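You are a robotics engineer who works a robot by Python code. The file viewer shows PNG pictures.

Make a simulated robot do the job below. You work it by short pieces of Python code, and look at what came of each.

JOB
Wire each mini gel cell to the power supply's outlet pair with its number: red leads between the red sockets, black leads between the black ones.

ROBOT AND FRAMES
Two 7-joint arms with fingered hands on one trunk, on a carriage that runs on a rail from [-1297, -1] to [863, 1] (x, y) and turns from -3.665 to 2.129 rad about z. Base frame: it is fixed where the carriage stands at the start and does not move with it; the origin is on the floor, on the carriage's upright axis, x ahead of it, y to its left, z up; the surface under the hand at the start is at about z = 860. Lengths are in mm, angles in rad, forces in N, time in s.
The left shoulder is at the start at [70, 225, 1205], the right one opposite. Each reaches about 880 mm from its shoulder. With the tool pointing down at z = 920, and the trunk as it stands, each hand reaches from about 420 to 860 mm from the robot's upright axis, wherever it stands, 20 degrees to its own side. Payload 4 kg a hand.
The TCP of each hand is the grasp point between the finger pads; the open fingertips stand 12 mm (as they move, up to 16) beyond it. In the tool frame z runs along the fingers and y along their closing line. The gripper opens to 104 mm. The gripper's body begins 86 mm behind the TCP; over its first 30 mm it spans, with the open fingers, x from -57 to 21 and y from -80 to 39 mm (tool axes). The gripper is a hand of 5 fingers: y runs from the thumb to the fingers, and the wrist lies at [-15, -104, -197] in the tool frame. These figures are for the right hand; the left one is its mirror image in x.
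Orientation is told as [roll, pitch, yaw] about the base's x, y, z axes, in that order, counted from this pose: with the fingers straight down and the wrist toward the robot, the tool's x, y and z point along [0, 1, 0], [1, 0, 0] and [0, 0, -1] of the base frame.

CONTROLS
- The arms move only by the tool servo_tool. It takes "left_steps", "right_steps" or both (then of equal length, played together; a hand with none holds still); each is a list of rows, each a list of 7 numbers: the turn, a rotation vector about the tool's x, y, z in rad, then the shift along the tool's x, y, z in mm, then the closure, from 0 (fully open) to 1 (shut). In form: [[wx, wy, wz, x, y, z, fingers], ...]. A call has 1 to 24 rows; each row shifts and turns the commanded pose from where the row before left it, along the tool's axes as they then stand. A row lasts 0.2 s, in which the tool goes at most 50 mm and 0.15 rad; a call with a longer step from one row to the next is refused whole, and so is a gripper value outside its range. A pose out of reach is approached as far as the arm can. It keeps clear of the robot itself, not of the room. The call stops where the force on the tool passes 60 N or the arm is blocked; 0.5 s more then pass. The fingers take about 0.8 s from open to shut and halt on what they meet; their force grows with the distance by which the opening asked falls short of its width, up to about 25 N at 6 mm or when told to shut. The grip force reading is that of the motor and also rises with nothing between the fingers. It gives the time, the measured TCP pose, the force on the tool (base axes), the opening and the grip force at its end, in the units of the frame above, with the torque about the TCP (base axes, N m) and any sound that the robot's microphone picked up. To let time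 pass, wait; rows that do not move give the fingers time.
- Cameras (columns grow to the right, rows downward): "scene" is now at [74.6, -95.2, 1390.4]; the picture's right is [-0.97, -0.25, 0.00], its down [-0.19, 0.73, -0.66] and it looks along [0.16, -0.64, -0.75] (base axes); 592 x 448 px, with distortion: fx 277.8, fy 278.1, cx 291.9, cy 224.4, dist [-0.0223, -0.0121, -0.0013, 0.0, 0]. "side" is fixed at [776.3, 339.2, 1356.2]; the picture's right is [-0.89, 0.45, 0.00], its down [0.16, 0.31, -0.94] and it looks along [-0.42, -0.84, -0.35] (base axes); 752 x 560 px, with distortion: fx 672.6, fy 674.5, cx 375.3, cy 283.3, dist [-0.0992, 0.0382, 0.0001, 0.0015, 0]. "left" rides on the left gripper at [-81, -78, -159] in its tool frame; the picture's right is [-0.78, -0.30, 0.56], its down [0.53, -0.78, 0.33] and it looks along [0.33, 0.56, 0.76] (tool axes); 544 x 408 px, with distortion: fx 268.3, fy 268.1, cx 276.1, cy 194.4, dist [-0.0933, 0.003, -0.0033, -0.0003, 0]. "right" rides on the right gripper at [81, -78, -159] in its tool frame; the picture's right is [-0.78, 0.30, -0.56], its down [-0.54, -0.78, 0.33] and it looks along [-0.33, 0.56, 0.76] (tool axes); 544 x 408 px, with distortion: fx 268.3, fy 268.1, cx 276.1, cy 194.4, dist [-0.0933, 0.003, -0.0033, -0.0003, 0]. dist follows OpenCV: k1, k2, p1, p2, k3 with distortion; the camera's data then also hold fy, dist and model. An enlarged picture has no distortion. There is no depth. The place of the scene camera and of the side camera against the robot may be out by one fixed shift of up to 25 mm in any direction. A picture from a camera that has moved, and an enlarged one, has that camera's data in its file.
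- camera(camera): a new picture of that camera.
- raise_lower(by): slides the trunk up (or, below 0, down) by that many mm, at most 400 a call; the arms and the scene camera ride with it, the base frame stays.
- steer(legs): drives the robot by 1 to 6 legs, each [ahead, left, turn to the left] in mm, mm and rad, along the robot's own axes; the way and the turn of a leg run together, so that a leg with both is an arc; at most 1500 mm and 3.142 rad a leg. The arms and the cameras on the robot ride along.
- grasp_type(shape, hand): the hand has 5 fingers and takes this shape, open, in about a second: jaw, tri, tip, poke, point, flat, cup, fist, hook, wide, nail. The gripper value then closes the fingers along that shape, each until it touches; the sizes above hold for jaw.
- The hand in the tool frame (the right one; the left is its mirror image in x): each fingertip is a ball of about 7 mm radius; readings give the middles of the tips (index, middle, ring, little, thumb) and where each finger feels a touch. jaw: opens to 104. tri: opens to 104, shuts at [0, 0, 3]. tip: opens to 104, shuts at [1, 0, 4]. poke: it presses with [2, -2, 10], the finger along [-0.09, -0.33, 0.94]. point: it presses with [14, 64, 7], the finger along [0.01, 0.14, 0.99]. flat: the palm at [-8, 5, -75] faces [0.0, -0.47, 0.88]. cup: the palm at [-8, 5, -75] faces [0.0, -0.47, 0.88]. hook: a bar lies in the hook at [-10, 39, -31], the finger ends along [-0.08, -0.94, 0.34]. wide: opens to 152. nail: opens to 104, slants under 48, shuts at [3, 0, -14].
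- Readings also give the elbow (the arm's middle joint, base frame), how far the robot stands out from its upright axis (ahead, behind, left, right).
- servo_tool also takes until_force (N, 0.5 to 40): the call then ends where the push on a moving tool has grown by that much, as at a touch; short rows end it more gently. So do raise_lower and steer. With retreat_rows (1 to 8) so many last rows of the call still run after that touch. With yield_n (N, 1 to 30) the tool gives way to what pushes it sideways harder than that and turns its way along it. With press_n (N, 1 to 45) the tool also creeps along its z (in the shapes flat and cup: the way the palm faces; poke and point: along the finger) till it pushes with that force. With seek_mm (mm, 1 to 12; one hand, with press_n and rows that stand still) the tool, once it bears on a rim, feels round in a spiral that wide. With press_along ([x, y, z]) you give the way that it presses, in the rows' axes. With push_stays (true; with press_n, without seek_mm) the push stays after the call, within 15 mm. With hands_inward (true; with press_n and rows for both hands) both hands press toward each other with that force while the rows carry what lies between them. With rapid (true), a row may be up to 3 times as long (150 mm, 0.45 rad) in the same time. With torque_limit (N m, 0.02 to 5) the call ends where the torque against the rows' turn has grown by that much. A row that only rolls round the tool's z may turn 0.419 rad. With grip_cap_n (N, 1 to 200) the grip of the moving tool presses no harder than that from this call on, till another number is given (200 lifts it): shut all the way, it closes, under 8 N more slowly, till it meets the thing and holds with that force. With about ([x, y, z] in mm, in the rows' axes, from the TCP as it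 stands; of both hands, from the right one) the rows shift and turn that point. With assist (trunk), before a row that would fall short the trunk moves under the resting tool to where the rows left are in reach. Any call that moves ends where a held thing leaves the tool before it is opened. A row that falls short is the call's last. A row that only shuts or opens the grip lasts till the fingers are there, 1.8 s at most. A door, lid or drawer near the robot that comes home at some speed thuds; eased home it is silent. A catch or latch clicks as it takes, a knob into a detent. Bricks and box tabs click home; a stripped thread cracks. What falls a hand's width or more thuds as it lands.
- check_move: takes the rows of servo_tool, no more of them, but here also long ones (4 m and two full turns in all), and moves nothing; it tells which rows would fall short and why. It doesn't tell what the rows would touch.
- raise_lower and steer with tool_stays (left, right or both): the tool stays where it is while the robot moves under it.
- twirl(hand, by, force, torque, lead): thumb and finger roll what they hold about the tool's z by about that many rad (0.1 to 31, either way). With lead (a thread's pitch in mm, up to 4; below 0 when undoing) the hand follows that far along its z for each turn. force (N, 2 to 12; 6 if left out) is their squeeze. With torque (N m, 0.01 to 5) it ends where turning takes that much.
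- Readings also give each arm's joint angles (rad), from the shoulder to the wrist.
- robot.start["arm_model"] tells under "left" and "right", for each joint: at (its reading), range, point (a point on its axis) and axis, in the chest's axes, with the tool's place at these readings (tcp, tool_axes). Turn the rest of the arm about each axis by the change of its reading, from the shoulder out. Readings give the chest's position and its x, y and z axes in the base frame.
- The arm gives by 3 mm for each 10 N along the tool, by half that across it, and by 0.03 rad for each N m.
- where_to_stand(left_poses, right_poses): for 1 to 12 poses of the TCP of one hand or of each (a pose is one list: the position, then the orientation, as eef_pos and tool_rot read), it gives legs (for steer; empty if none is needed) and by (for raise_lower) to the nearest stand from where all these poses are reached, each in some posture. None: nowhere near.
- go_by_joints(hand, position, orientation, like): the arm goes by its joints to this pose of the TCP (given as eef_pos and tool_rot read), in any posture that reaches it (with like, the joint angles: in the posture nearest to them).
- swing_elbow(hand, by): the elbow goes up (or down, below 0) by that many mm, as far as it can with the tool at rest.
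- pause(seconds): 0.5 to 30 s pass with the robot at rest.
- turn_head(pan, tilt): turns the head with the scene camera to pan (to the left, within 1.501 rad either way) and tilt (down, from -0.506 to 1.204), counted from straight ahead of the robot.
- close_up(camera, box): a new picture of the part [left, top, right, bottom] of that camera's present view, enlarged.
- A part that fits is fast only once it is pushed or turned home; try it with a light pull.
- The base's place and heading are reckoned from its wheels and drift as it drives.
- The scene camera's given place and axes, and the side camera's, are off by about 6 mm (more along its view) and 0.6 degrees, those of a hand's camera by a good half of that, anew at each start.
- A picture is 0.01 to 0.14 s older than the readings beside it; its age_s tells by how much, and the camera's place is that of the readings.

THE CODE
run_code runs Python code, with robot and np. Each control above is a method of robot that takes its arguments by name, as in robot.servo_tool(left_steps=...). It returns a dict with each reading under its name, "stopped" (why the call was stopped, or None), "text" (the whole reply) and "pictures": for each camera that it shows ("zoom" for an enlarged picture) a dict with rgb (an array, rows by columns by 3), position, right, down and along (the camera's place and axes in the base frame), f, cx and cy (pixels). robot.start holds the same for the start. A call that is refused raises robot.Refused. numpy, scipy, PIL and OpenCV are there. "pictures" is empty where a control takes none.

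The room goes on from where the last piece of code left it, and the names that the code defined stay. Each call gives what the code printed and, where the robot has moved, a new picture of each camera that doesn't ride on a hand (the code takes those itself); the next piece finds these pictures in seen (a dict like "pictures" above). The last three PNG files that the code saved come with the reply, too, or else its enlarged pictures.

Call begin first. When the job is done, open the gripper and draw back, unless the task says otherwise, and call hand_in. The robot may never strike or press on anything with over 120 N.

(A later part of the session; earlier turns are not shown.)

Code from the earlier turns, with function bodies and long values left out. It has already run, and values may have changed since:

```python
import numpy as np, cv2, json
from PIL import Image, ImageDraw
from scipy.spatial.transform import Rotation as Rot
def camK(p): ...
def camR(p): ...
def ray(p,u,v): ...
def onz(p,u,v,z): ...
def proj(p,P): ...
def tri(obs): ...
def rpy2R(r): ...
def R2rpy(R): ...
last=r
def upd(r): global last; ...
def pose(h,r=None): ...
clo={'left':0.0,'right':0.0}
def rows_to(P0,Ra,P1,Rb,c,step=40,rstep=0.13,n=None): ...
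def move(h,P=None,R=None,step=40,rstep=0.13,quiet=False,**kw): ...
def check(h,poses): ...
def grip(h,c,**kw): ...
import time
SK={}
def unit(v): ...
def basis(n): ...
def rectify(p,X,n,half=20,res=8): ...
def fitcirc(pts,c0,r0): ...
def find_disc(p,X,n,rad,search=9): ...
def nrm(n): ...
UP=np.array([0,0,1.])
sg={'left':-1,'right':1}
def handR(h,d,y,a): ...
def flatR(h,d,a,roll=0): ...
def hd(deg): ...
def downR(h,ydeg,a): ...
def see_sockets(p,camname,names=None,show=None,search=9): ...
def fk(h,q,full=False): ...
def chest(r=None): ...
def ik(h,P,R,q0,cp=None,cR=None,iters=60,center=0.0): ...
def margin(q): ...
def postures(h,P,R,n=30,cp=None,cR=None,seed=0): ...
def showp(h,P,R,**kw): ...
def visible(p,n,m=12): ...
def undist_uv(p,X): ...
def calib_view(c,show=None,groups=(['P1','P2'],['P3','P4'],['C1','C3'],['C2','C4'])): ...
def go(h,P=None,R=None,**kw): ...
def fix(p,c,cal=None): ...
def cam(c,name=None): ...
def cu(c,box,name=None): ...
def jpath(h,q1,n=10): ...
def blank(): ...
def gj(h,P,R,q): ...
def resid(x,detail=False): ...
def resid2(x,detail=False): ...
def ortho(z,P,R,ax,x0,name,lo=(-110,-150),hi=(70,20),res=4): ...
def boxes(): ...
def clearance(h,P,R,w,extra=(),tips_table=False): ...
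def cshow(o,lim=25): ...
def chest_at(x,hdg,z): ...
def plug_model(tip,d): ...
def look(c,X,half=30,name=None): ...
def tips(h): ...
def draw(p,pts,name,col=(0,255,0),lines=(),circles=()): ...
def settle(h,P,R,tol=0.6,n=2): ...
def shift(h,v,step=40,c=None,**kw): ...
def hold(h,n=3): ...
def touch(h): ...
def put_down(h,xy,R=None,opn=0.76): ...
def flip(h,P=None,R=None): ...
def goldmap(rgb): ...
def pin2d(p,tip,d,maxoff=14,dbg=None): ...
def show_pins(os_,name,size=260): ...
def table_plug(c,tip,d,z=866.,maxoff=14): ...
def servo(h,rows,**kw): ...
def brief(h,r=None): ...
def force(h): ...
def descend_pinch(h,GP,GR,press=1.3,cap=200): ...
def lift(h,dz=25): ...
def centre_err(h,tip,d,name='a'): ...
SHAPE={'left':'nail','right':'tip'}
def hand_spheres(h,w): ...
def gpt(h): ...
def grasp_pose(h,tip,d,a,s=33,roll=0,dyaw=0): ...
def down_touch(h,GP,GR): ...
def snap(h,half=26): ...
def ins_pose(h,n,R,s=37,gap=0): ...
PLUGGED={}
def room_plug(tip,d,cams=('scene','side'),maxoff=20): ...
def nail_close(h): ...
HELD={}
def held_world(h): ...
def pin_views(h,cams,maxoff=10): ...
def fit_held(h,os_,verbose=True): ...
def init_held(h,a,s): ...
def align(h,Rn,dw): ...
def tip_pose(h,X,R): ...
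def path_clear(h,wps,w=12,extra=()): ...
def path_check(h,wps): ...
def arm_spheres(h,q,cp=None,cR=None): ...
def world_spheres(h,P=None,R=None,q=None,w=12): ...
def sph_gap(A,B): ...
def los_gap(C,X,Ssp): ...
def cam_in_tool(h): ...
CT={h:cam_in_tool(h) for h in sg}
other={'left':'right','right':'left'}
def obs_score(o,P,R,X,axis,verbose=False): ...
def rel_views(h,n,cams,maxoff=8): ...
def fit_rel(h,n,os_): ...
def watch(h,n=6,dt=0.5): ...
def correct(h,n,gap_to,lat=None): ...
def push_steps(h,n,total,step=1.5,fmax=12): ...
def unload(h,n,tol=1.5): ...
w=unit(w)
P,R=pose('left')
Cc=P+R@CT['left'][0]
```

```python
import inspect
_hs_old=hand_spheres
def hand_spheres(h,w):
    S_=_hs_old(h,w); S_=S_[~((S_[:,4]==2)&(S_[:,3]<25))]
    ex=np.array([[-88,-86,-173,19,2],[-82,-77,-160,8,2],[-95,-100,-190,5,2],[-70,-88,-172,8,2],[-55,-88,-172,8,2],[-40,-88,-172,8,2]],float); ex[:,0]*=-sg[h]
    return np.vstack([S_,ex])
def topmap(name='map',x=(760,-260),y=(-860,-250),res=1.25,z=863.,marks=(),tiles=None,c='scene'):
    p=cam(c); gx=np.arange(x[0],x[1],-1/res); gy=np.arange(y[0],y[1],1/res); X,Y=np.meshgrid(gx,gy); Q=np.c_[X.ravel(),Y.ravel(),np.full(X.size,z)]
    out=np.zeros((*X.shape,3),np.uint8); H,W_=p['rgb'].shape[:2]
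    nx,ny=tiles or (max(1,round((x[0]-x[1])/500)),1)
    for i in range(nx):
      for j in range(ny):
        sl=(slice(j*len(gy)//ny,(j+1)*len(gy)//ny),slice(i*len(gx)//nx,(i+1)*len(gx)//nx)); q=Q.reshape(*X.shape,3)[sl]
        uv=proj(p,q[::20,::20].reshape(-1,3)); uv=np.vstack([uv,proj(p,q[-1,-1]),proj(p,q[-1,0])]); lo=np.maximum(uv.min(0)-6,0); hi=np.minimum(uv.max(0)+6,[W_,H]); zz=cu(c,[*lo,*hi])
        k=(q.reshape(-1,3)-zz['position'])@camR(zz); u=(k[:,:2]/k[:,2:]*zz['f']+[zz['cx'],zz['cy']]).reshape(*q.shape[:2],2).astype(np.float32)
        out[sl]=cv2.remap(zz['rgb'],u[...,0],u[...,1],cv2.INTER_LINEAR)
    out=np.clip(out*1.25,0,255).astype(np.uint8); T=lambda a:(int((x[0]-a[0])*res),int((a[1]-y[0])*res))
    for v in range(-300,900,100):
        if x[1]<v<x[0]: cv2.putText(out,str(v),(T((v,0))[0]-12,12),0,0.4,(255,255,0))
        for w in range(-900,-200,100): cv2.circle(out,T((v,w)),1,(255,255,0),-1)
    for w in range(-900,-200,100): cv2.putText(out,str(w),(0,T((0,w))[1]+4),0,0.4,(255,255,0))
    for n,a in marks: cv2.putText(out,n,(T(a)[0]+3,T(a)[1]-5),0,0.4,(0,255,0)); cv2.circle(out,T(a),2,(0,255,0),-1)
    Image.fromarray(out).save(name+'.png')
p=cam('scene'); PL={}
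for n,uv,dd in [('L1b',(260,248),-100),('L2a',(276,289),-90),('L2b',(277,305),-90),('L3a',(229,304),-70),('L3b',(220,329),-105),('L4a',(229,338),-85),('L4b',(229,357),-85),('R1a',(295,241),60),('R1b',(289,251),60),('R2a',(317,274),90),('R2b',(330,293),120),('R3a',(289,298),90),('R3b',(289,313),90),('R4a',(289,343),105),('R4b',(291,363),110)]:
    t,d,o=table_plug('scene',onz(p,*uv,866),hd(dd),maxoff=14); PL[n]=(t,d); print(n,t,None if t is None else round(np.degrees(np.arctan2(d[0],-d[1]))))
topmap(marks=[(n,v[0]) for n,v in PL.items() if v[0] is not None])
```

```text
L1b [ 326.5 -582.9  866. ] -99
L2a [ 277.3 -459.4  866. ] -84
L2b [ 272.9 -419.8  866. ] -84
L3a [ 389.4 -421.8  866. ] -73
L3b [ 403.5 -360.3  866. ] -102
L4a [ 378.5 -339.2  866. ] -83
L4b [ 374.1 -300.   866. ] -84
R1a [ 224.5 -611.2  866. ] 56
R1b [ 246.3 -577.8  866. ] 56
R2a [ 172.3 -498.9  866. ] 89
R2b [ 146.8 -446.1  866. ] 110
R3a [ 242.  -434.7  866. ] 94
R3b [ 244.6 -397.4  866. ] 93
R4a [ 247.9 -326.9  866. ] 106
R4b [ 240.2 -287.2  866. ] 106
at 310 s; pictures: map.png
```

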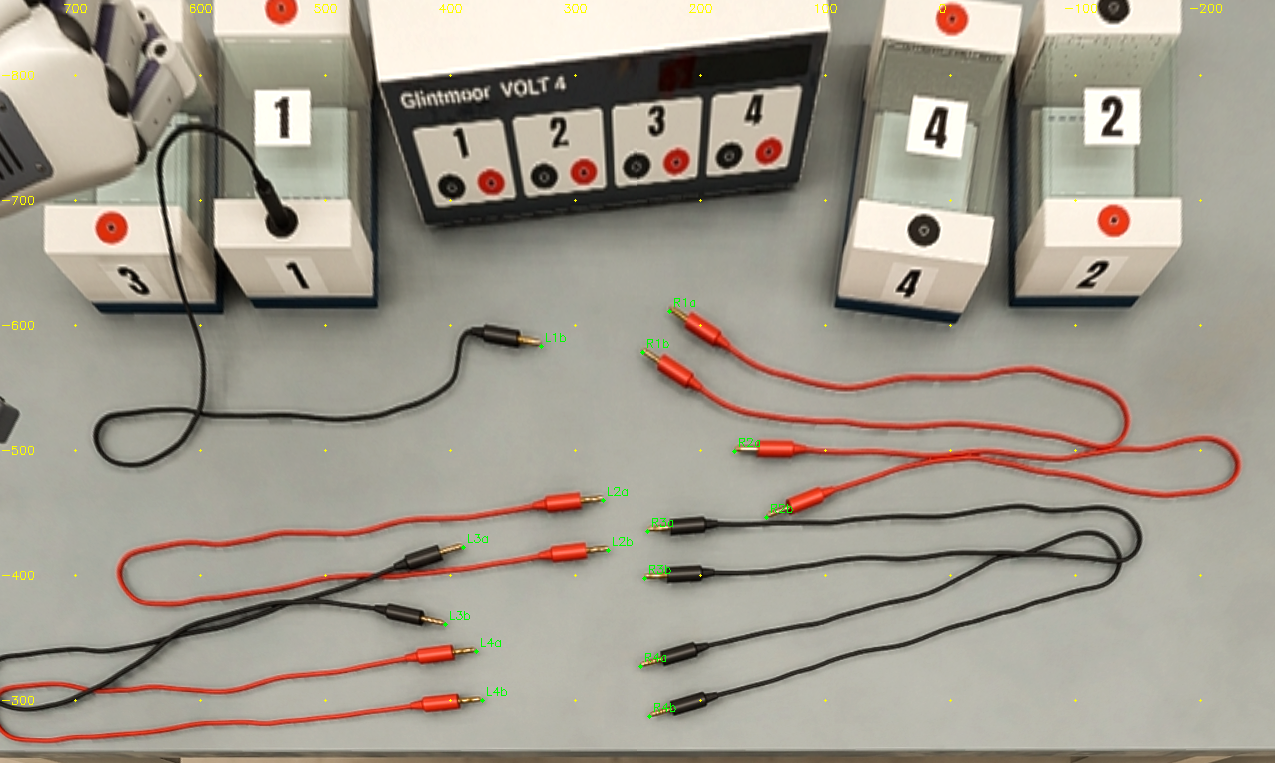

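```python
def caps(skip=()):
    out=[]
    for n,(t,d) in PL.items():
        if n in skip or t is None: continue
        out+=[(n,t-d*22,t-d*42,6),(n+'p',t-d*2,t-d*18,2),(n+'b',t-d*46,t-d*56,3.5)]
    return out
def set_shape(h,sh,c):
    if SHAPE[h]!=sh: upd(robot.grasp_type(shape=sh,hand=h)); SHAPE[h]=sh; clo[h]=0
    if abs(clo[h]-c)>1e-6: grip(h,c)
def angle(d): return round(float(np.degrees(np.arctan2(d[0],-d[1]))))
def refresh(n,c='scene',maxoff=14):
    t,d,o=table_plug(c,*PL[n],maxoff=maxoff); assert t is not None,'not found'; print('  ',n,c,t,angle(d),'L %.1f'%o['L']); PL[n]=(t,d); return o
def centre(h,n,bias=1.0,name='ctr'):
    off,y,s_=centre_err(h,*PL[n],name=name); off+=bias if h=='left' else 0
    if abs(off)>1.0: assert abs(off)<6; shift(h,UP*1.0); shift(h,y*off); shift(h,-UP*1.0)
def drag(h,n,path,a=10,s=33):
    "slide a plug along the table; path = [(dx,dy,turn in degrees),...] counted from its start"
    GP,GR=grasp_pose(h,*PL[n],a,s,-0.5); print('  clear',cshow(clearance(h,GP+UP,GR,24,caps([n])),12))
    go(h,GP+UP*60,GR,quiet=True); go(h,GP+UP*20,GR,step=15,quiet=True); down_touch(h,GP,GR); centre(h,n)
    clo[h]=1.0; servo(h,[[0,0,0,0,0,0,1.0]],grip_cap_n=4); hold(h); print('  ',touch(h),last[h+'_finger_force'],force(h))
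    shift(h,UP*1.5); P0,R0_=pose(h); g=P0+R0_@gpt(h)
    for dx,dy,tn in path:
        R=Rot.from_rotvec(UP*np.radians(tn)).as_matrix()@R0_; r=move(h,g+[dx,dy,0]-R@gpt(h),R,step=6,rstep=0.06,quiet=True)
        if r['stopped']: break
    print('  ',touch(h)); g1=pose(h)[0]+pose(h)[1]@gpt(h); Rz=pose(h)[1]@R0_.T; d=Rz@PL[n][1]; d[2]=0; d=unit(d); t=g1+d*s; t[2]=866; PL[n]=(t,d)
    grip(h,0.77); shift(h,UP*30,step=10); refresh(n,h,maxoff=25); shift(h,UP*40,step=20)
go('left',[480,-500,1080],flatR('left',hd(-90),10)); print(last['left_joint angles'])
set_shape('left','tip',0.78)
drag('left','L2a',[(0,-36,0)]); print(last['left_joint angles'],last['left_elbow'])
```

```text
left t 314.3 pos [480.1, -499.2, 1080.2] F [0.3, 1.4, -0.1] w 25.9 gf 0.1 
[1.576, 1.22, -1.688, 2.217, 0.977, -1.04, 1.23]
  clear {'L2b': 7.4}
  OFF by 3.0 mm 0.004 rad
left t 324.8 pos [312.5, -455.8, 872.6] F [-0.26, 0.03, 0.45] w 22.6 gf 0.0 
  touch [None, None, None, None, [6.4, -21.3, 11.7]] [array([ 312.8, -473.2,  870.1]), array([ 310. , -437. ,  869.2])]
  hand cam: tip [ 276.6 -458.5  866. ] s 35.0, plug off toward index -0.5, yaw 0.8
   [[-0.9, 5.4, 5.6], None, None, None, [0.3, -5.0, 5.4]] 4.2 [0.1 0.4 0.8]
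   [[-1.5, 5.1, 4.9], None, None, None, [-0.1, -5.5, 4.6]]
   L2a left [ 277.2 -495.5  866. ] -83 L 18.1
[1.258, 0.641, -1.773, 2.066, 0.459, -1.283, 1.838] [660.5, -341.1, 1208.6]
at 332 s; pictures: scene, side, ctr.png
```

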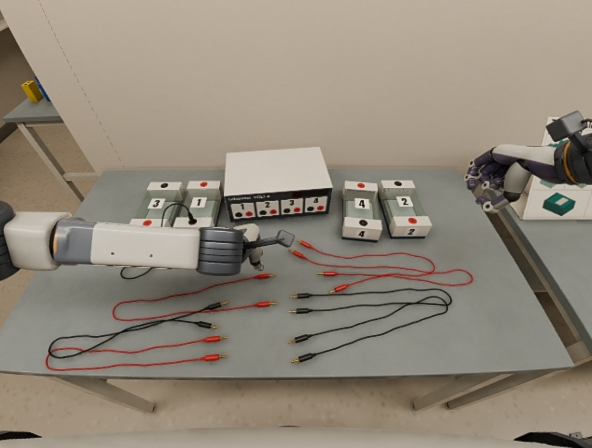

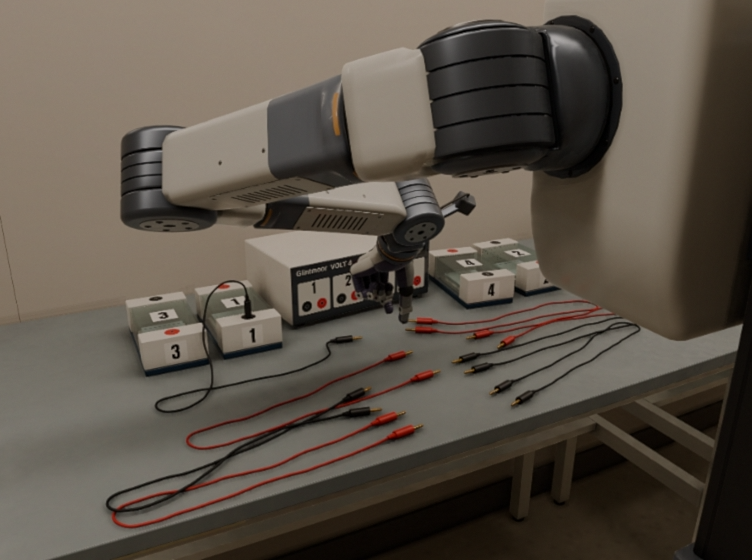

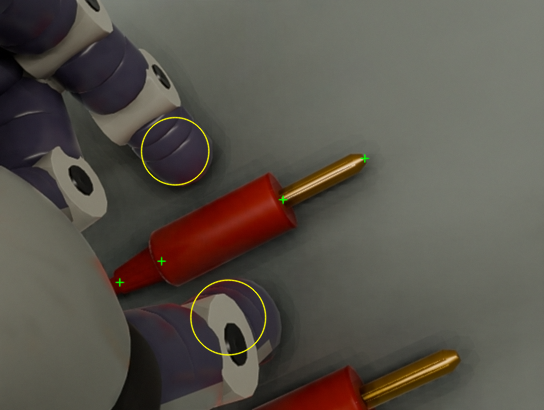

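```python
def los_boxes(C,X):
    T=X+np.linspace(0.01,1,60)[:,None]*(C-X); m=1e9; D=np.linalg.norm(T-X,axis=1)
    for n,c,A,hs in boxes():
        q=np.abs((T-c)@A.T)-hs; m=min(m,((np.linalg.norm(np.maximum(q,0),axis=1)+np.minimum(q.max(1),0))+np.maximum(0,8-D*0.1)).min())
    return m
def plugged_spheres():
    out=[[0,0,0,1]]
    for n in PLUGGED:
        for k in (5,14,23,33): out.append([*(SK[n]+nrm(n)*k),6 if k<30 else 3])
    return np.array(out,float)
def find_observer(h,n,P,R,q=None,N=2500,top=3,seed=1):
    "poses for the other hand from which its camera sees the pin's tip and the socket while hand h stands at P,R"
    o=other[h]; rg=np.random.default_rng(seed); Nn=nrm(n); X=SK[n]+Nn*3; X2=SK[n]+Nn*14
    if q is None: q=ik(h,P,R,last[h+'_joint angles'],center=0.2)[0]
    Hs=world_spheres(h,P,R,q); Hs2=np.vstack([Hs,world_spheres(h,P-Nn*22,R,q),world_spheres(h,P+Nn*30,R,q)]); Occ=np.vstack([Hs,plugged_spheres()]); Ch=P+R@CT[h][0]; cand=[]
    for i in range(N):
        v=unit(rg.normal(size=3)); v[2]=abs(v[2]); el=np.degrees(np.arcsin(v@Nn))
        if not 13<el<65 or v[1]<-0.1 or v[0]*sg[o]>0.3: continue
        az=np.degrees(np.arccos(abs(unit(np.cross(Nn,v))@unit(np.cross(Nn,Ch-X)))))
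        if az<45: continue
        C=X+v*rg.uniform(300,520); lg=min(los_gap(C,X,Occ),los_gap(C,X2,Occ)+3,los_boxes(C,X))
        if lg<4 or C[2]<960: continue
        for k in range(8):
            Ro=flatR(o,hd(sg[o]*rg.uniform(20,130)),rg.uniform(20,95),rg.uniform(-25,25)); u=(Ro@CT[o][1]).T@(X-C)
            if u[2]<0 or abs(u[0]/u[2])>0.7 or abs(u[1]/u[2])>0.5: continue
            Po=C-Ro@CT[o][0]; own=world_spheres(o,Po,Ro,w=24)
            if los_gap(C,X,own[np.linalg.norm(own[:,:3]-C,axis=1)>62])<18: continue
            cl=min(clearance(o,Po,Ro,24).values())
            if cl<40: continue
            cand.append((min(lg,12)/12+min(az,70)/70+min(el,30)/30-np.linalg.norm(C-X)/600,Po,Ro,dict(los=lg,az=az,el=el,dist=np.linalg.norm(C-X),clear=cl)))
    cand.sort(key=lambda c:-c[0]); out=[]
    for sc_,Po,Ro,d in cand[:150]:
        qo,e,pp=ik(o,Po,Ro,last[o+'_joint angles'],center=0.3,iters=40)
        if e>2e-3 or margin(qo).min()<0.3 or pp[3][2]<1010: continue
        d['gap']=sph_gap(world_spheres(o,Po,Ro,qo,24),Hs2)
        if d['gap']<45: continue
        d['margin']=margin(qo).min(); out.append((Po,Ro,qo,{k:round(float(x),1) for k,x in d.items()}))
        if len(out)>=top: break
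    for Po,Ro,qo,d in out: print('  obs',Po,np.round(R2rpy(Ro),2).tolist(),d)
    return out
def pick(h,n,a,s,roll=1.0):
    set_shape(h,'nail',0.78)
    GP,GR=grasp_pose(h,*PL[n],a,s,roll); print('  clear',cshow(clearance(h,GP,GR,23,caps([n])),10))
    go(h,GP+UP*70,GR,quiet=True); go(h,GP+UP*22,GR,step=15,quiet=True); down_touch(h,GP,GR); centre(h,n)
    nail_close(h); init_held(h,a,s); del PL[n]
def firm(h,target=22,tmax=24):
    servo(h,[[0,0,0,0,0,0,1.0]]*4,grip_cap_n=200); t=0
    while last[h+'_finger_force']<target and t<tmax and touch(h): upd(robot.pause(seconds=3)); t+=3
    brief(h); print('  ',touch(h))
set_shape('left','nail',0.78)
GP,GR=grasp_pose('left',*PL['L2a'],30,38,1); init_held('left',30,38)
for yd in [-70,-90,-110]:
    Rd=downR('left',yd,30); W=[(GP+UP*70,GR),(GP,GR),tip_pose('left',[350,-520,960],GR),tip_pose('left',[480,-650,1030],Rd),tip_pose('left',SK['C1r']+UP*40,Rd),tip_pose('left',SK['C1r']-UP*18,Rd)]
    print(yd,path_clear('left',W),path_check('left',W))
t0=time.time(); OB=find_observer('left','C1r',*tip_pose('left',SK['C1r']+UP*3,downR('left',-90,30))); print(time.time()-t0)
```

```text
-70 {'table': 0.2, 'C1': 12.7, 'C1kc': 14.9, 'C1k': 16.7, 'PS': 20.0} every row is in reach
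-90 {'table': 0.2, 'C3': 6.3, 'C1': 12.7, 'PS': 26.0} every row is in reach
-110 {'table': 0.2, 'C3': 6.3, 'C1': 12.7} left hand would fall short: row 15, 16 (row 15: the arm is stretched; short by 7.0 mm and 0.0 rad; the last pose is in reach with the trunk moved by -100.0 mm; with assist the robot looks for a place from which the rows are in reach)
  obs [ 412.2 -566.7  943.3] [0.88, -0.01, -1.38] {'los': 12.4, 'az': 56.6, 'el': 28.4, 'dist': 381.5, 'clear': 45.6, 'gap': 115.9, 'margin': 0.4}
  obs [ 432.8 -554.5  959.7] [0.75, -0.03, -1.14] {'los': 12.1, 'az': 52.5, 'el': 32.1, 'dist': 383.4, 'clear': 55.1, 'gap': 103.6, 'margin': 0.6}
  obs [ 358.  -535.3  969. ] [0.53, -0.02, -1.02] {'los': 12.8, 'az': 56.9, 'el': 30.7, 'dist': 432.7, 'clear': 86.9, 'gap': 157.9, 'margin': 0.8}
2.2910819053649902
at 335 s; pictures: scene, side
```

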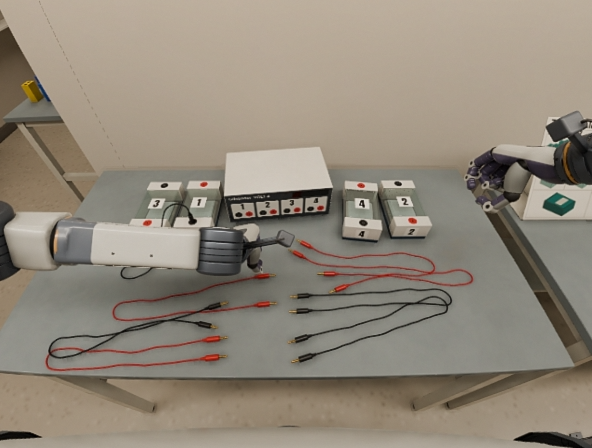

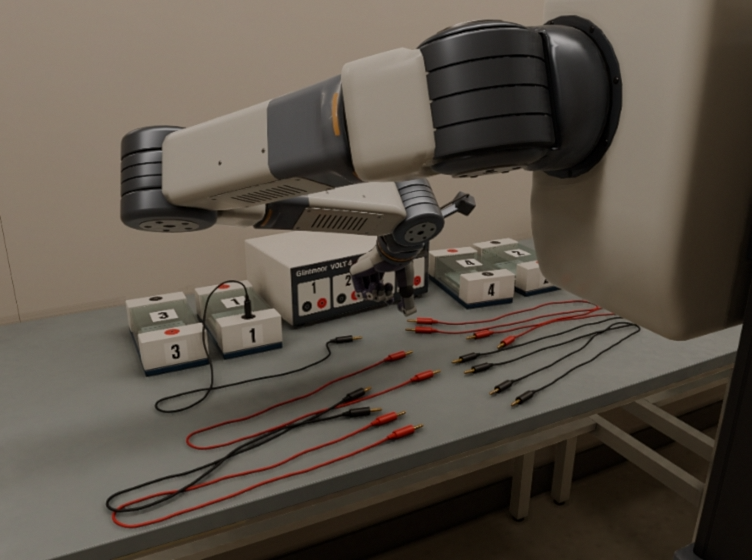

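```python
pick('left','L2a',30,38); ims=[]; snap('left'); firm('left'); snap('left'); Image.fromarray(np.hstack(ims)).save('b.png')
V=pin_views('left',['left','side','scene']); fit_held('left',V); look('side',pose('left')[0],45,'c');
```

```text
clear {'table': 0.2}
left t 342.6 pos [308.6, -491.3, 855.2] F [-0.22, 0.0, 0.89] w 22.9 gf 0.0 
  touch [[3.4, 22.0, -8.2], None, None, None, None] [array([ 315.7, -510.1,  867.6]), array([ 311.3, -472. ,  869.5])]
  hand cam: tip [ 277.2 -497.6  866. ] s 36.8, plug off toward index 1.8, yaw 0.5
left t 346.9 pos [310.0, -494.6, 853.7] F [0.2, -0.04, 3.02] w 7.5 gf 4.8 
   [[-0.7, 6.9, -11.2], None, None, None, [-1.8, -7.3, -14.0]]
left t 348.5 pos [310.4, -493.0, 859.5] F [0.4, 0.04, -0.5] w 7.3 gf 2.8 
   [[-3.2, 4.6, -12.3], None, None, None, [-1.9, -7.6, -14.2]]
left t 373.4 pos [310.3, -492.9, 859.5] F [-0.12, 0.1, -0.18] w 5.1 gf 11.4 
   [[-5.2, 4.6, -10.8], None, None, None, [-3.3, -7.0, -12.8]]
  held: tip [-36.6  -3.1   3.3] sd [0.3 0.4 0.7] lean 24.7 side -1.6 s 38.4 axis at grip [ -1.8  -2.1 -12.7]
   res [('left', [0.0, -0.0, 0.1]), ('side', [0.0, 0.6, -0.1]), ('scene', [-0.2, 0.7, -0.5])]
at 373 s; pictures: scene, side, ctr.png, b.png, c.png
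```

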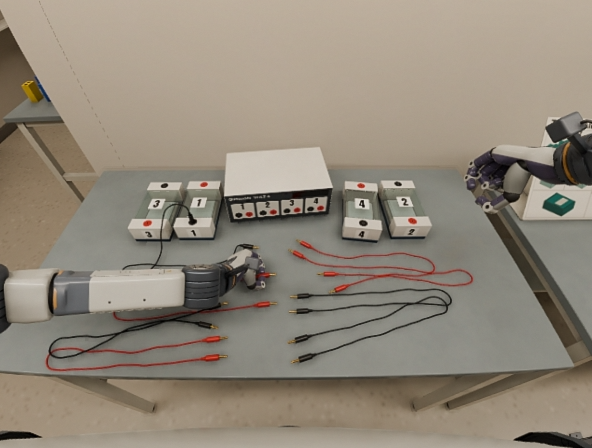

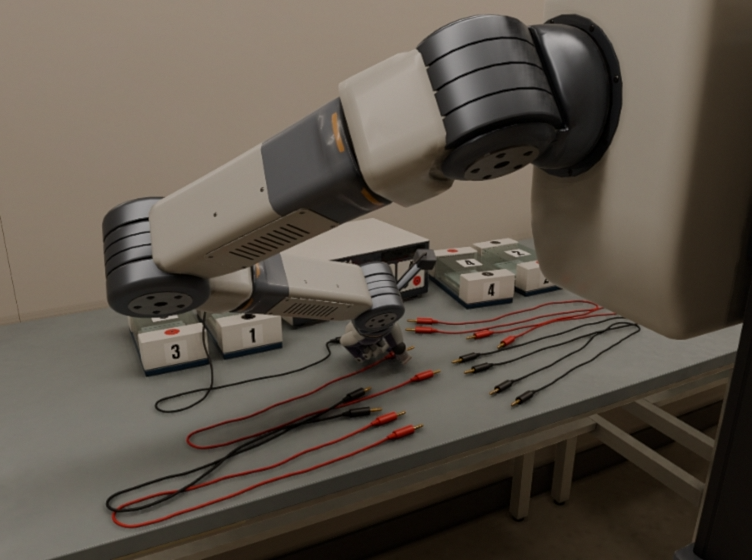

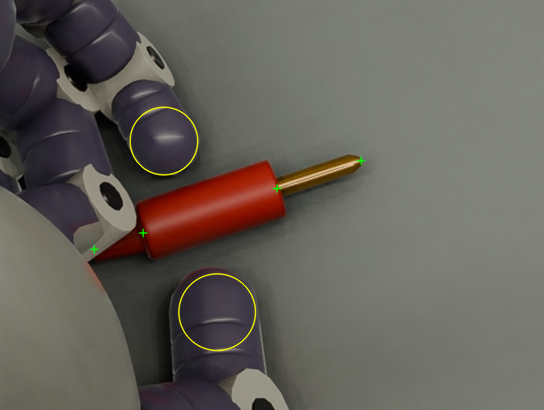

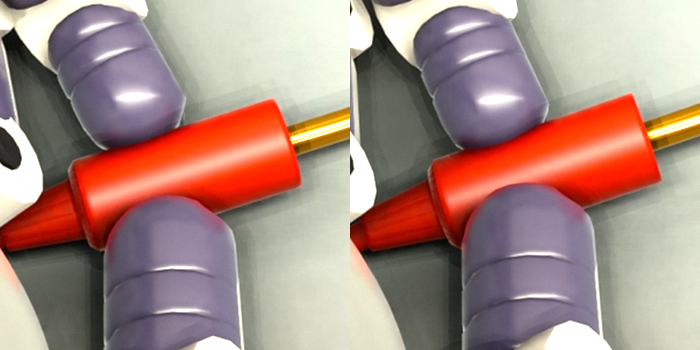

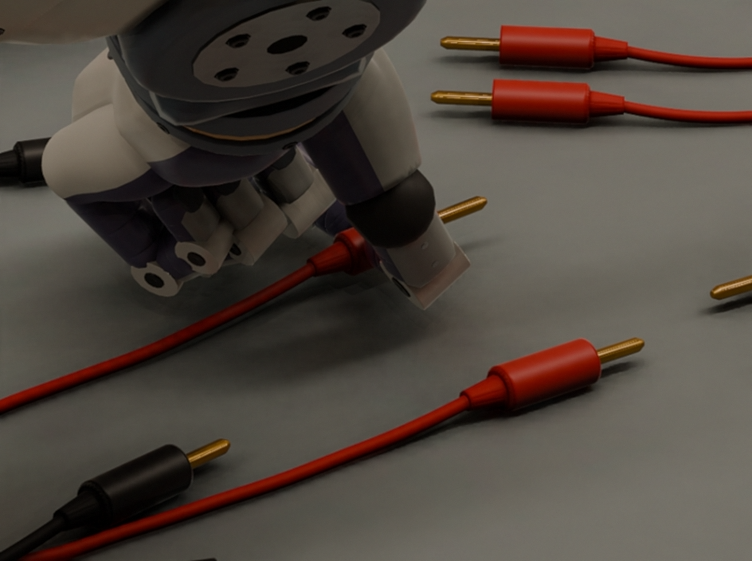

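```python
for yd in range(-100,-25,5):
    Rd=align('left',downR('left',yd,25),-UP); print(yd,cshow(clearance('left',*tip_pose('left',SK['C1r']-UP*20,Rd),22),14))
```

```text
-100 {'C3': -14.3, 'C1': 11.3}
-95 {'C3': -14.3, 'C1': 11.3}
-90 {'C3': -13.7, 'C1': 11.3}
-85 {'C3': -8.0, 'C1': 1.5}
-80 {'C1': -2.1, 'C3': 6.6}
-75 {'C1': 0.1, 'C1kc': 7.2}
-70 {'C1kc': -1.2, 'C1': 1.6, 'PS': 13.3}
-65 {'C1kc': -7.3, 'C1': 2.0, 'PS': 12.6}
-60 {'C1kc': -10.2, 'C1': 1.2, 'PS': 12.3}
-55 {'C1kc': -8.7, 'C1': -0.6, 'PS': 10.7}
-50 {'C1kc': -3.5, 'C1': -2.7, 'PS': 7.5}
-45 {'C1': 3.0, 'PS': 3.8, 'C1kc': 4.5}
-40 {'PS': 0.1, 'C1': 11.3}
-35 {'PS': -3.0, 'C1': 11.3}
-30 {'PS': -5.8, 'C1': 11.3}
at 373 s; pictures: none, as the robot has not moved
```

```python
Rd=align('left',downR('left',-82,25),-UP); R1_=pose('left')[1]
W=[tip_pose('left',[300,-500,930],R1_),tip_pose('left',[380,-540,990],R1_),tip_pose('left',[480,-650,1040],Rd),tip_pose('left',SK['C1r']+UP*90,Rd),tip_pose('left',SK['C1r']+UP*12,Rd)]
print(path_clear('left',W),path_check('left',W))
for P,R in W: go('left',P,R,step=18,rstep=0.1,quiet=True)
brief('left'); print(last['left_joint angles'],last['left_elbow'],touch('left'))
OB=find_observer('left','C1r',*tip_pose('left',SK['C1r']+UP*3,Rd))
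```

```text
{'table': 10.9, 'C1': 21.9, 'C3': 22.2, 'PS': 22.2} every row is in reach
left t 385.1 pos [507.2, -799.5, 965.6] F [-0.7, 0.4, -0.4] w 4.8 gf 11.3 
[1.026, 0.644, -1.306, 0.956, -0.408, 0.239, 0.305] [660.2, -316.4, 1157.1] [[-4.0, 3.9, -11.5], None, None, None, [-3.3, -7.1, -12.1]]
  obs [ 262.9 -591.3  968.3] [0.53, -0.07, -1.12] {'los': 8.3, 'az': 62.9, 'el': 28.5, 'dist': 452.6, 'clear': 47.5, 'gap': 200.9, 'margin': 0.6}
  obs [ 341.  -550.2 1004.9] [1.19, 0.05, -1.26] {'los': 8.1, 'az': 64.0, 'el': 28.7, 'dist': 455.8, 'clear': 76.5, 'gap': 167.4, 'margin': 0.4}
  obs [ 287.4 -628.3 1003.3] [0.61, -0.35, -1.12] {'los': 8.1, 'az': 64.0, 'el': 28.7, 'dist': 455.8, 'clear': 41.9, 'gap': 174.4, 'margin': 0.7}
at 385 s; pictures: scene, side
```

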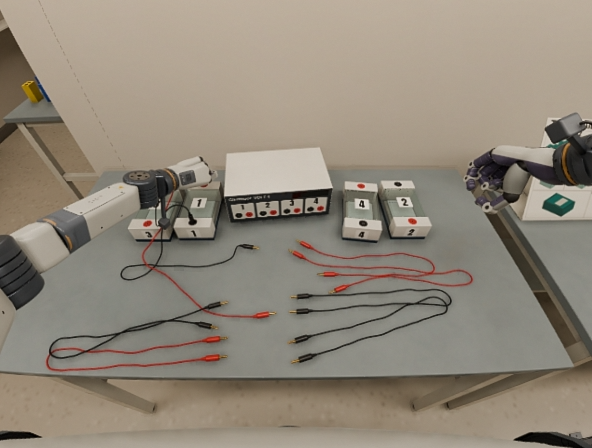

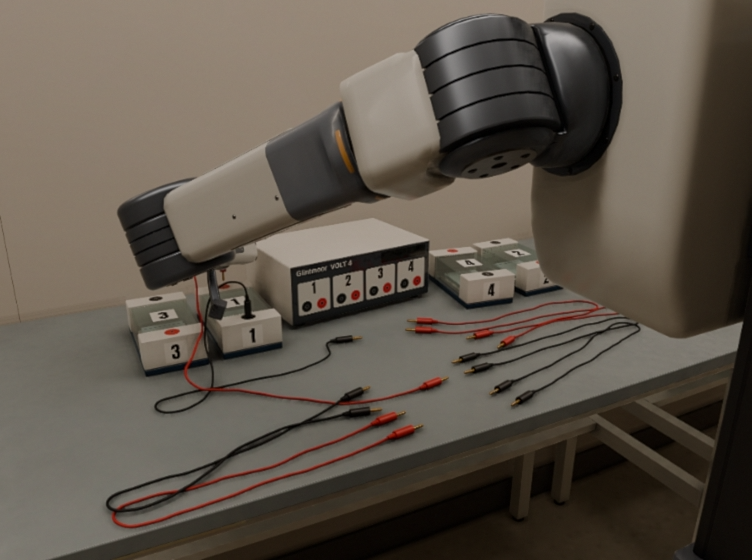

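```python
def to_observer(o,ob):
    Po,Ro,qo,_=ob; P0,R0_=pose(o); mid=(P0+Po)/2; mid[2]=max(P0[2],Po[2]+60); Rm=R0_@Rot.from_rotvec(Rot.from_matrix(R0_.T@Ro).as_rotvec()/2).as_matrix()
    W=[(mid,Rm),(Po+UP*40,Ro),(Po,Ro)]; c=path_clear(o,W,24); t=path_check(o,W); print('  obs path',c,t)
    assert all(v>20 for v in c.values()) and t.startswith('every')
    for P,R in W: move(o,P,R,quiet=True)
    print('  gap to other arm %.0f'%sph_gap(world_spheres(o,w=24),world_spheres(other[o])))
to_observer('right',OB[1])
gap,lat,d=fit_rel('left','C1r',rel_views('left','C1r',['left','right']))
look('side',np.array([560,-700,980.]),110,'a'); look('right',np.array([550,-720,980.]),120,'b');
```

```text
obs path {} every row is in reach
  gap to other arm 167
   left disc (array([2.2, 4.8, 0. ]), np.float64(11.6), np.float64(1.0)) pin (np.float64(18.4), np.float64(3.9))
   right disc (array([0.1, 1.1, 0. ]), np.float64(11.85), np.float64(0.89)) pin (np.float64(13.0), np.float64(3.9))
  gap 12.0 lateral [-1.   1.4  0. ] sd [0.1 0.2 0.3] tilt 3.3 [2.2 2.4 0.1] res [('left', [-0.0, 0.0, -0.0]), ('right', [0.0, -0.0, 0.3])]
at 390 s; pictures: scene, side, rel.png, a.png, b.png
```

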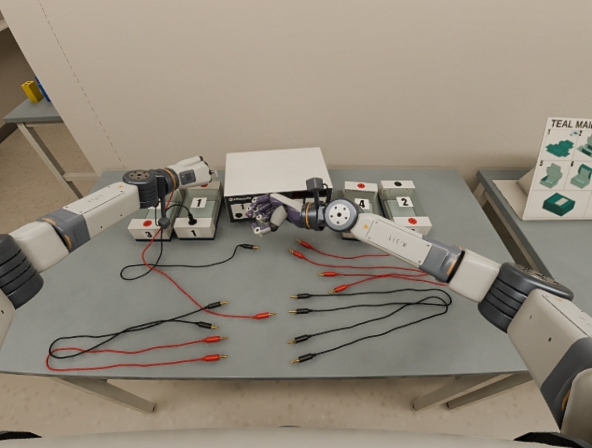

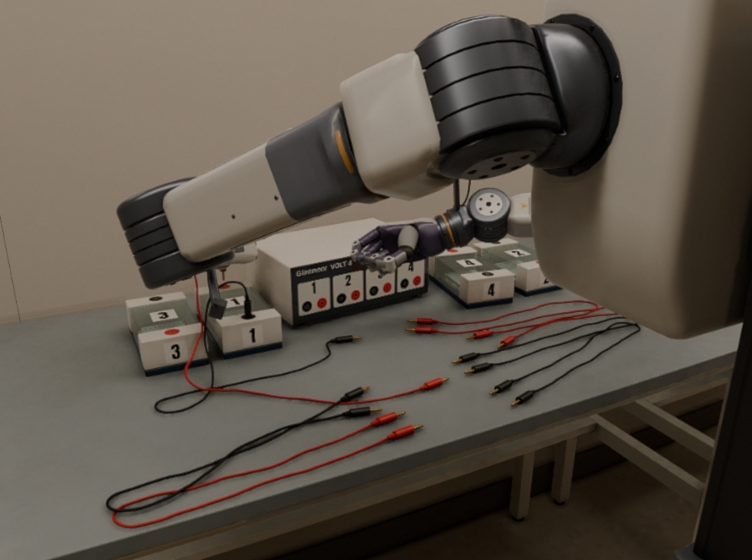

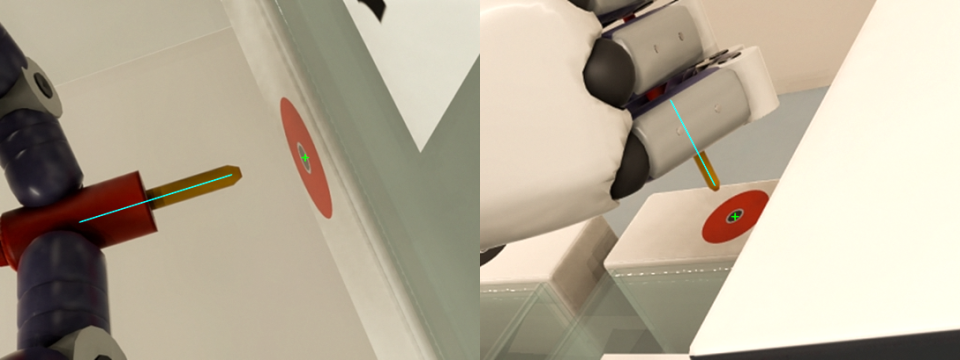

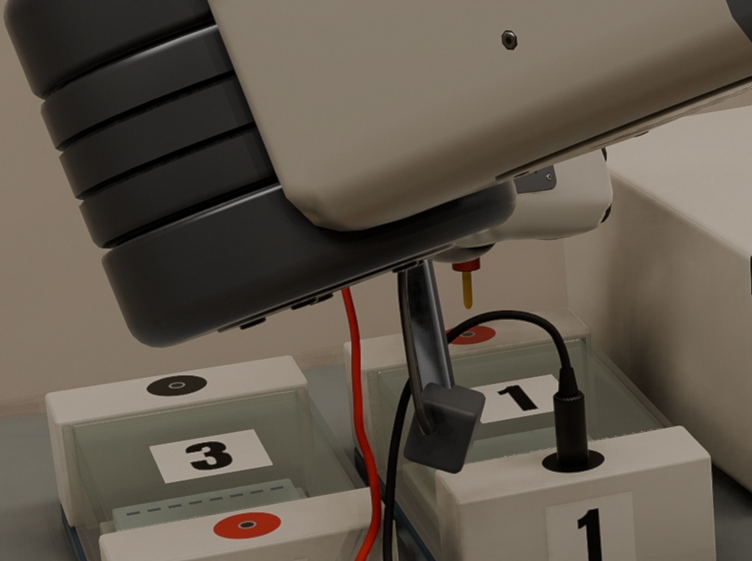

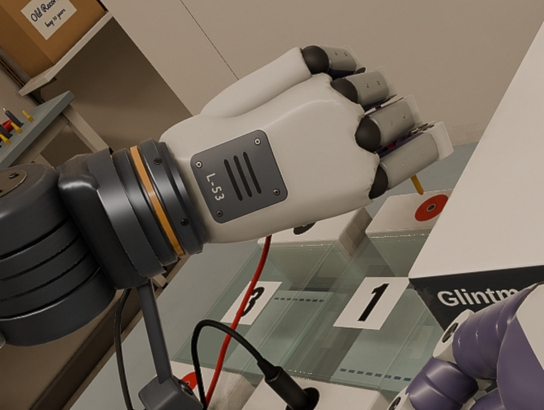

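```python
def line_up(h,n,cams,gaps=(5,2.5),tol=0.6):
    for g in gaps:
        correct(h,n,g); gap,lat,d=fit_rel(h,n,rel_views(h,n,cams))
    for i in range(3):
        if np.linalg.norm(lat)<tol: break
        shift(h,-lat); hold(h,2); gap,lat,d=fit_rel(h,n,rel_views(h,n,cams))
    return gap,lat
gap,lat=line_up('left','C1r',['left','right'])
for k in (10,14,18): print(k,cshow(clearance('left',pose('left')[0]-UP*(gap+k),pose('left')[1],12),12))
if np.linalg.norm(lat)<0.8: push_steps('left','C1r',round(gap+9),1.5,5)
look('right',SK['C1r']+UP*15,30,'a');
```

```text
left disc None pin (np.float64(18.4), np.float64(3.9))
   right disc (array([0.1, 1.1, 0. ]), np.float64(11.87), np.float64(0.87)) pin (np.float64(11.1), np.float64(3.9))
  gap 5.3 lateral [ 1.2 -0.6  0. ] sd [0.7 0.6 0.6] tilt 0.7 [0.1 0.7 0. ] res [('left', [-0.3, 0.6, -0.0]), ('right', [0.0, -0.1, 0.1])]
   left disc None pin (np.float64(18.0), np.float64(3.8))
   right disc (array([0.1, 1.1, 0. ]), np.float64(11.87), np.float64(0.84)) pin (np.float64(8.0), np.float64(4.0))
  gap 4.5 lateral [ 0.3 -0.2  0. ] sd [0.7 0.6 0.6] tilt 0.2 [0.1 0.1 0. ] res [('left', [-1.1, 1.7, -0.0]), ('right', [0.0, -0.4, 0.1])]
10 {'C1': -5.7, 'C3': -0.4}
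14 {'C1': -5.7, 'C3': -0.4}
18 {'C1': -5.7, 'C3': -0.4}
  cmd 1.5 depth -3.6 F [0.3 0.2 0.2] gf 11.2 []
  cmd 3.0 depth -1.4 F [-0.2 -0.1 -0.1] gf 11.3 []
  cmd 4.5 depth -0.1 F [0.1 0.3 0.2] gf 11.1 []
  cmd 6.0 depth 2.9 F [ 0.5 -0.1 -0.1] gf 11.5 []
  cmd 7.5 depth 2.0 F [0.1 0.1 0.5] gf 11.1 []
  cmd 9.0 depth 4.0 F [1.  0.2 2. ] gf 22.3 []
  cmd 10.5 depth 4.3 F [2.5 0.8 2.6] gf 24.7 []
  cmd 12.0 depth 7.0 F [3.  0.9 3.3] gf 24.7 []
  cmd 13.5 depth 6.8 F [2.7 1.1 2.4] gf 24.8 []
  cmd 15.0 depth 9.9 F [2.8 1.1 2.4] gf 24.8 []
at 402 s; pictures: scene, side, rel.png, a.png
```

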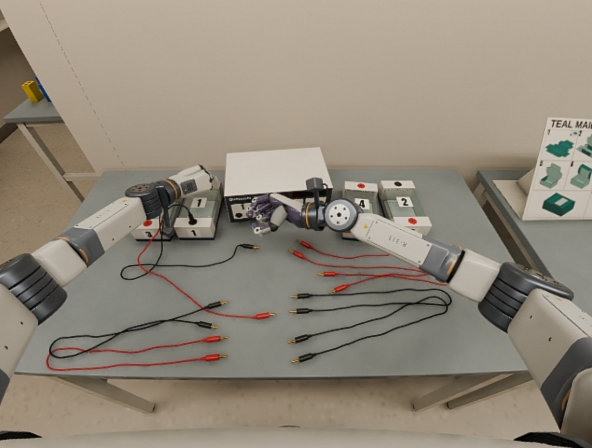

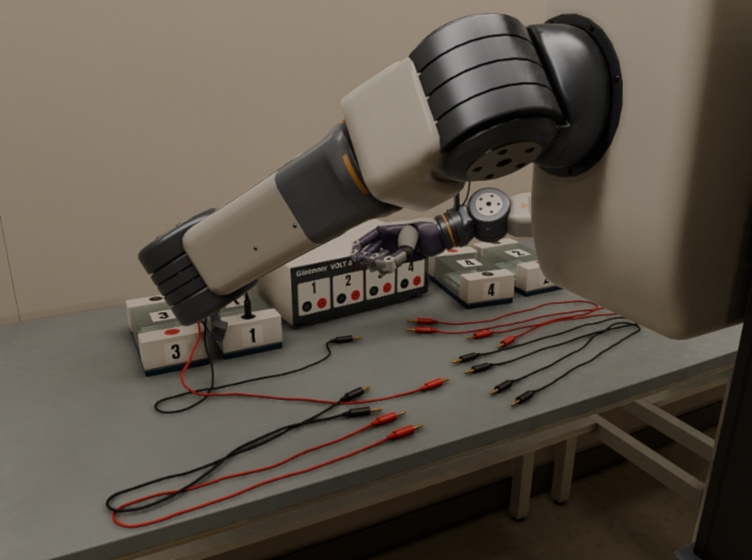

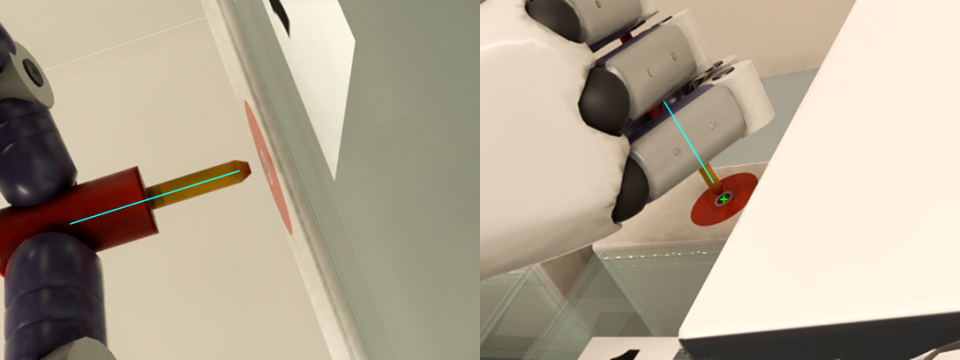

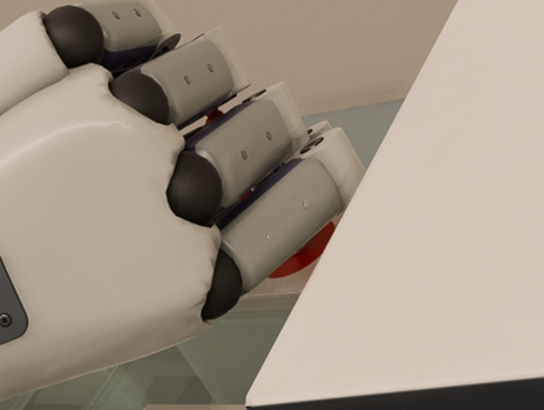

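```python
P,R=pose('left'); Cc=P+R@[-88,-86,-173]; print(Cc,last['left_ft_torque'],HELD['left'],np.degrees(np.arctan2(HELD['left'][1][2],-HELD['left'][1][0])))
look('side',Cc,55,'a'); look('scene',Cc,60,'b'); look('left',SK['C1r']+UP*20,35,'c');
```

```text
[ 565.8 -595.3  919. ] [0.05, -0.06, -0.03] (array([-33.7,  -2.9,   1.9]), array([-0.9, -0.1,  0.4])) 21.655500690268653
at 402 s; pictures: a.png, b.png, c.png
```

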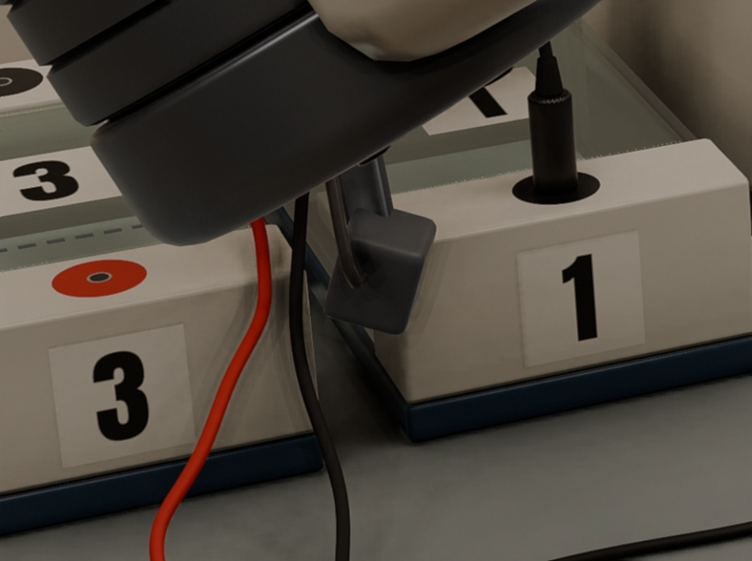

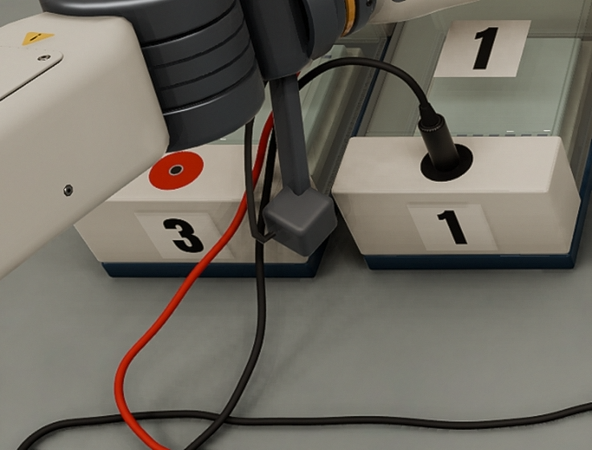

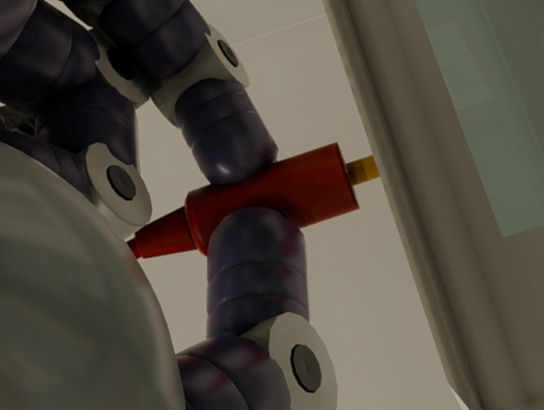

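```python
def push_home(h,n,step=1.5,fmax=19,maxcmd=42,start=False):
    "push along the socket's axis, giving way sideways; ends after the snap"
    N=nrm(n); done=0; snapped=False; F=force(h); log=[]
    while done<maxcmd:
        P,R=pose(h); t,d=held_world(h); depth=-(t-SK[n])@N; Fl=F-N*(F@N); side=np.clip(np.linalg.norm(Fl)*0.15,0,0.5)*unit(Fl) if (np.linalg.norm(Fl)>1.2 and depth>0.5) else np.zeros(3)
        servo(h,[[0,0,0,*(R.T@(-N*step+side)),clo[h]]]+[[0,0,0,0,0,0,clo[h]]]*3); done+=step
        F=force(h); t,d=held_world(h); depth=-(t-SK[n])@N; P,R=pose(h); tq=np.array(last[h+'_ft_torque'])-np.cross(R@gpt(h)/1000,F); heard=[l[7:] for l in last['text'].split('\n') if l.startswith('heard')]
        log.append('%.1f:%.1f/%.1f%s'%(depth,F@N,np.linalg.norm(F-N*(F@N)),heard or ''))
        why=None
        if snapped and (F@N>7 or depth>22): why='home'
        elif any('snap' in x or 'click' in x for x in heard): snapped=True
        if why is None:
            if last['stopped']: why='stopped'
            elif np.linalg.norm(tq)>0.45: why='torque %s'%tq
            elif depth<3.5 and F@N>6: why='on the rim'
            elif F@N>fmax: why='force'
            elif np.linalg.norm(F-N*(F@N))>7: why='side force'
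            elif depth>24: why='too deep'
            elif not touch(h): why='lost'
        if why: break
    print('  depth:push/side',' '.join(log)); print('  end:',why,'snapped',snapped,'gf',last[h+'_finger_force'],'F',F); return snapped,why
sn,why=push_home('left','C1r'); look('left',SK['C1r']+UP*20,35,'c');
```

```text
depth:push/side 10.2:2.7/1.2 10.5:3.7/1.0 11.3:5.2/0.7 11.5:6.1/1.3 11.9:7.3/0.9 13.6:9.4/0.7 14.0:10.5/1.4 17.9:7.9/1.4['snap'] 18.4:8.8/1.5
  end: home snapped True gf 25.2 F [ 1.4 -0.5  8.8]
at 410 s; pictures: scene, side, c.png
```

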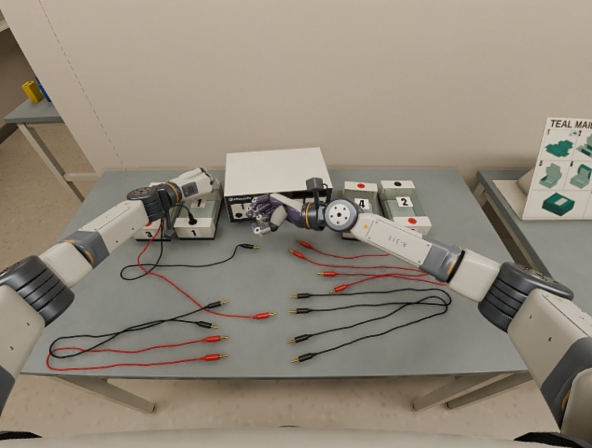

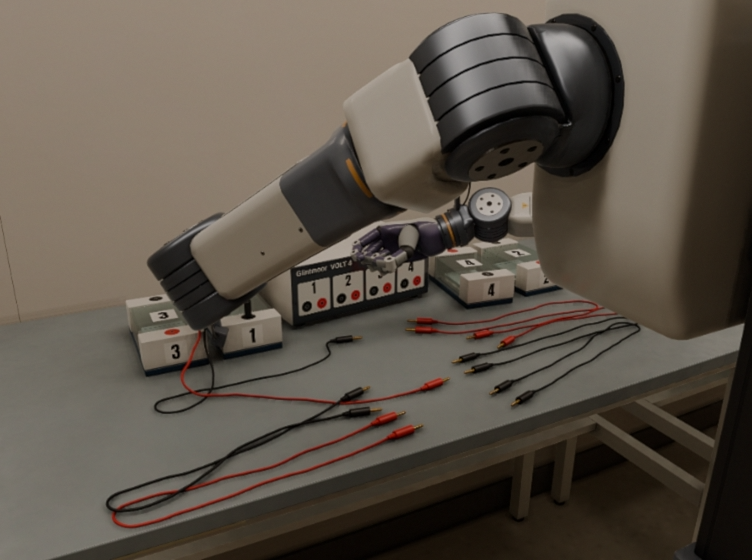

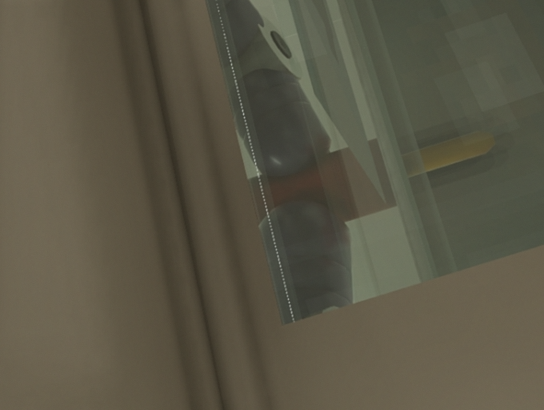

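```python
def release(h,n,c=0.77):
    unload(h,n); PLUGGED[n]=1; grip(h,c); hold(h); brief(h); print('  ',touch(h))
def wdir(h,n):
    R=pose(h)[1]; w=-R[:,2]; N=nrm(n); return unit(w-N*(w@N))
release('left','C1r'); w=wdir('left','C1r')
r=shift('left',w*20+UP*3,step=4,until_force=2.5); r=shift('left',w*15+UP*35,step=6,until_force=2.5); hold('left'); brief('left'); print(touch('left'))
look('left',SK['C1r']+UP*50,70,'c');
```

```text
left t 413.7 pos [508.1, -797.9, 934.5] F [0.36, -0.83, 1.3] w 3.5 gf 25.0 
left t 415.8 pos [509.3, -798.1, 933.7] F [-0.08, 0.3, 0.08] w 24.6 gf 0.1 
   None
left t 420.1 pos [505.2, -764.2, 971.4] F [-0.17, 0.23, -0.07] w 24.6 gf 0.0 
None
at 420 s; pictures: scene, side, c.png
```

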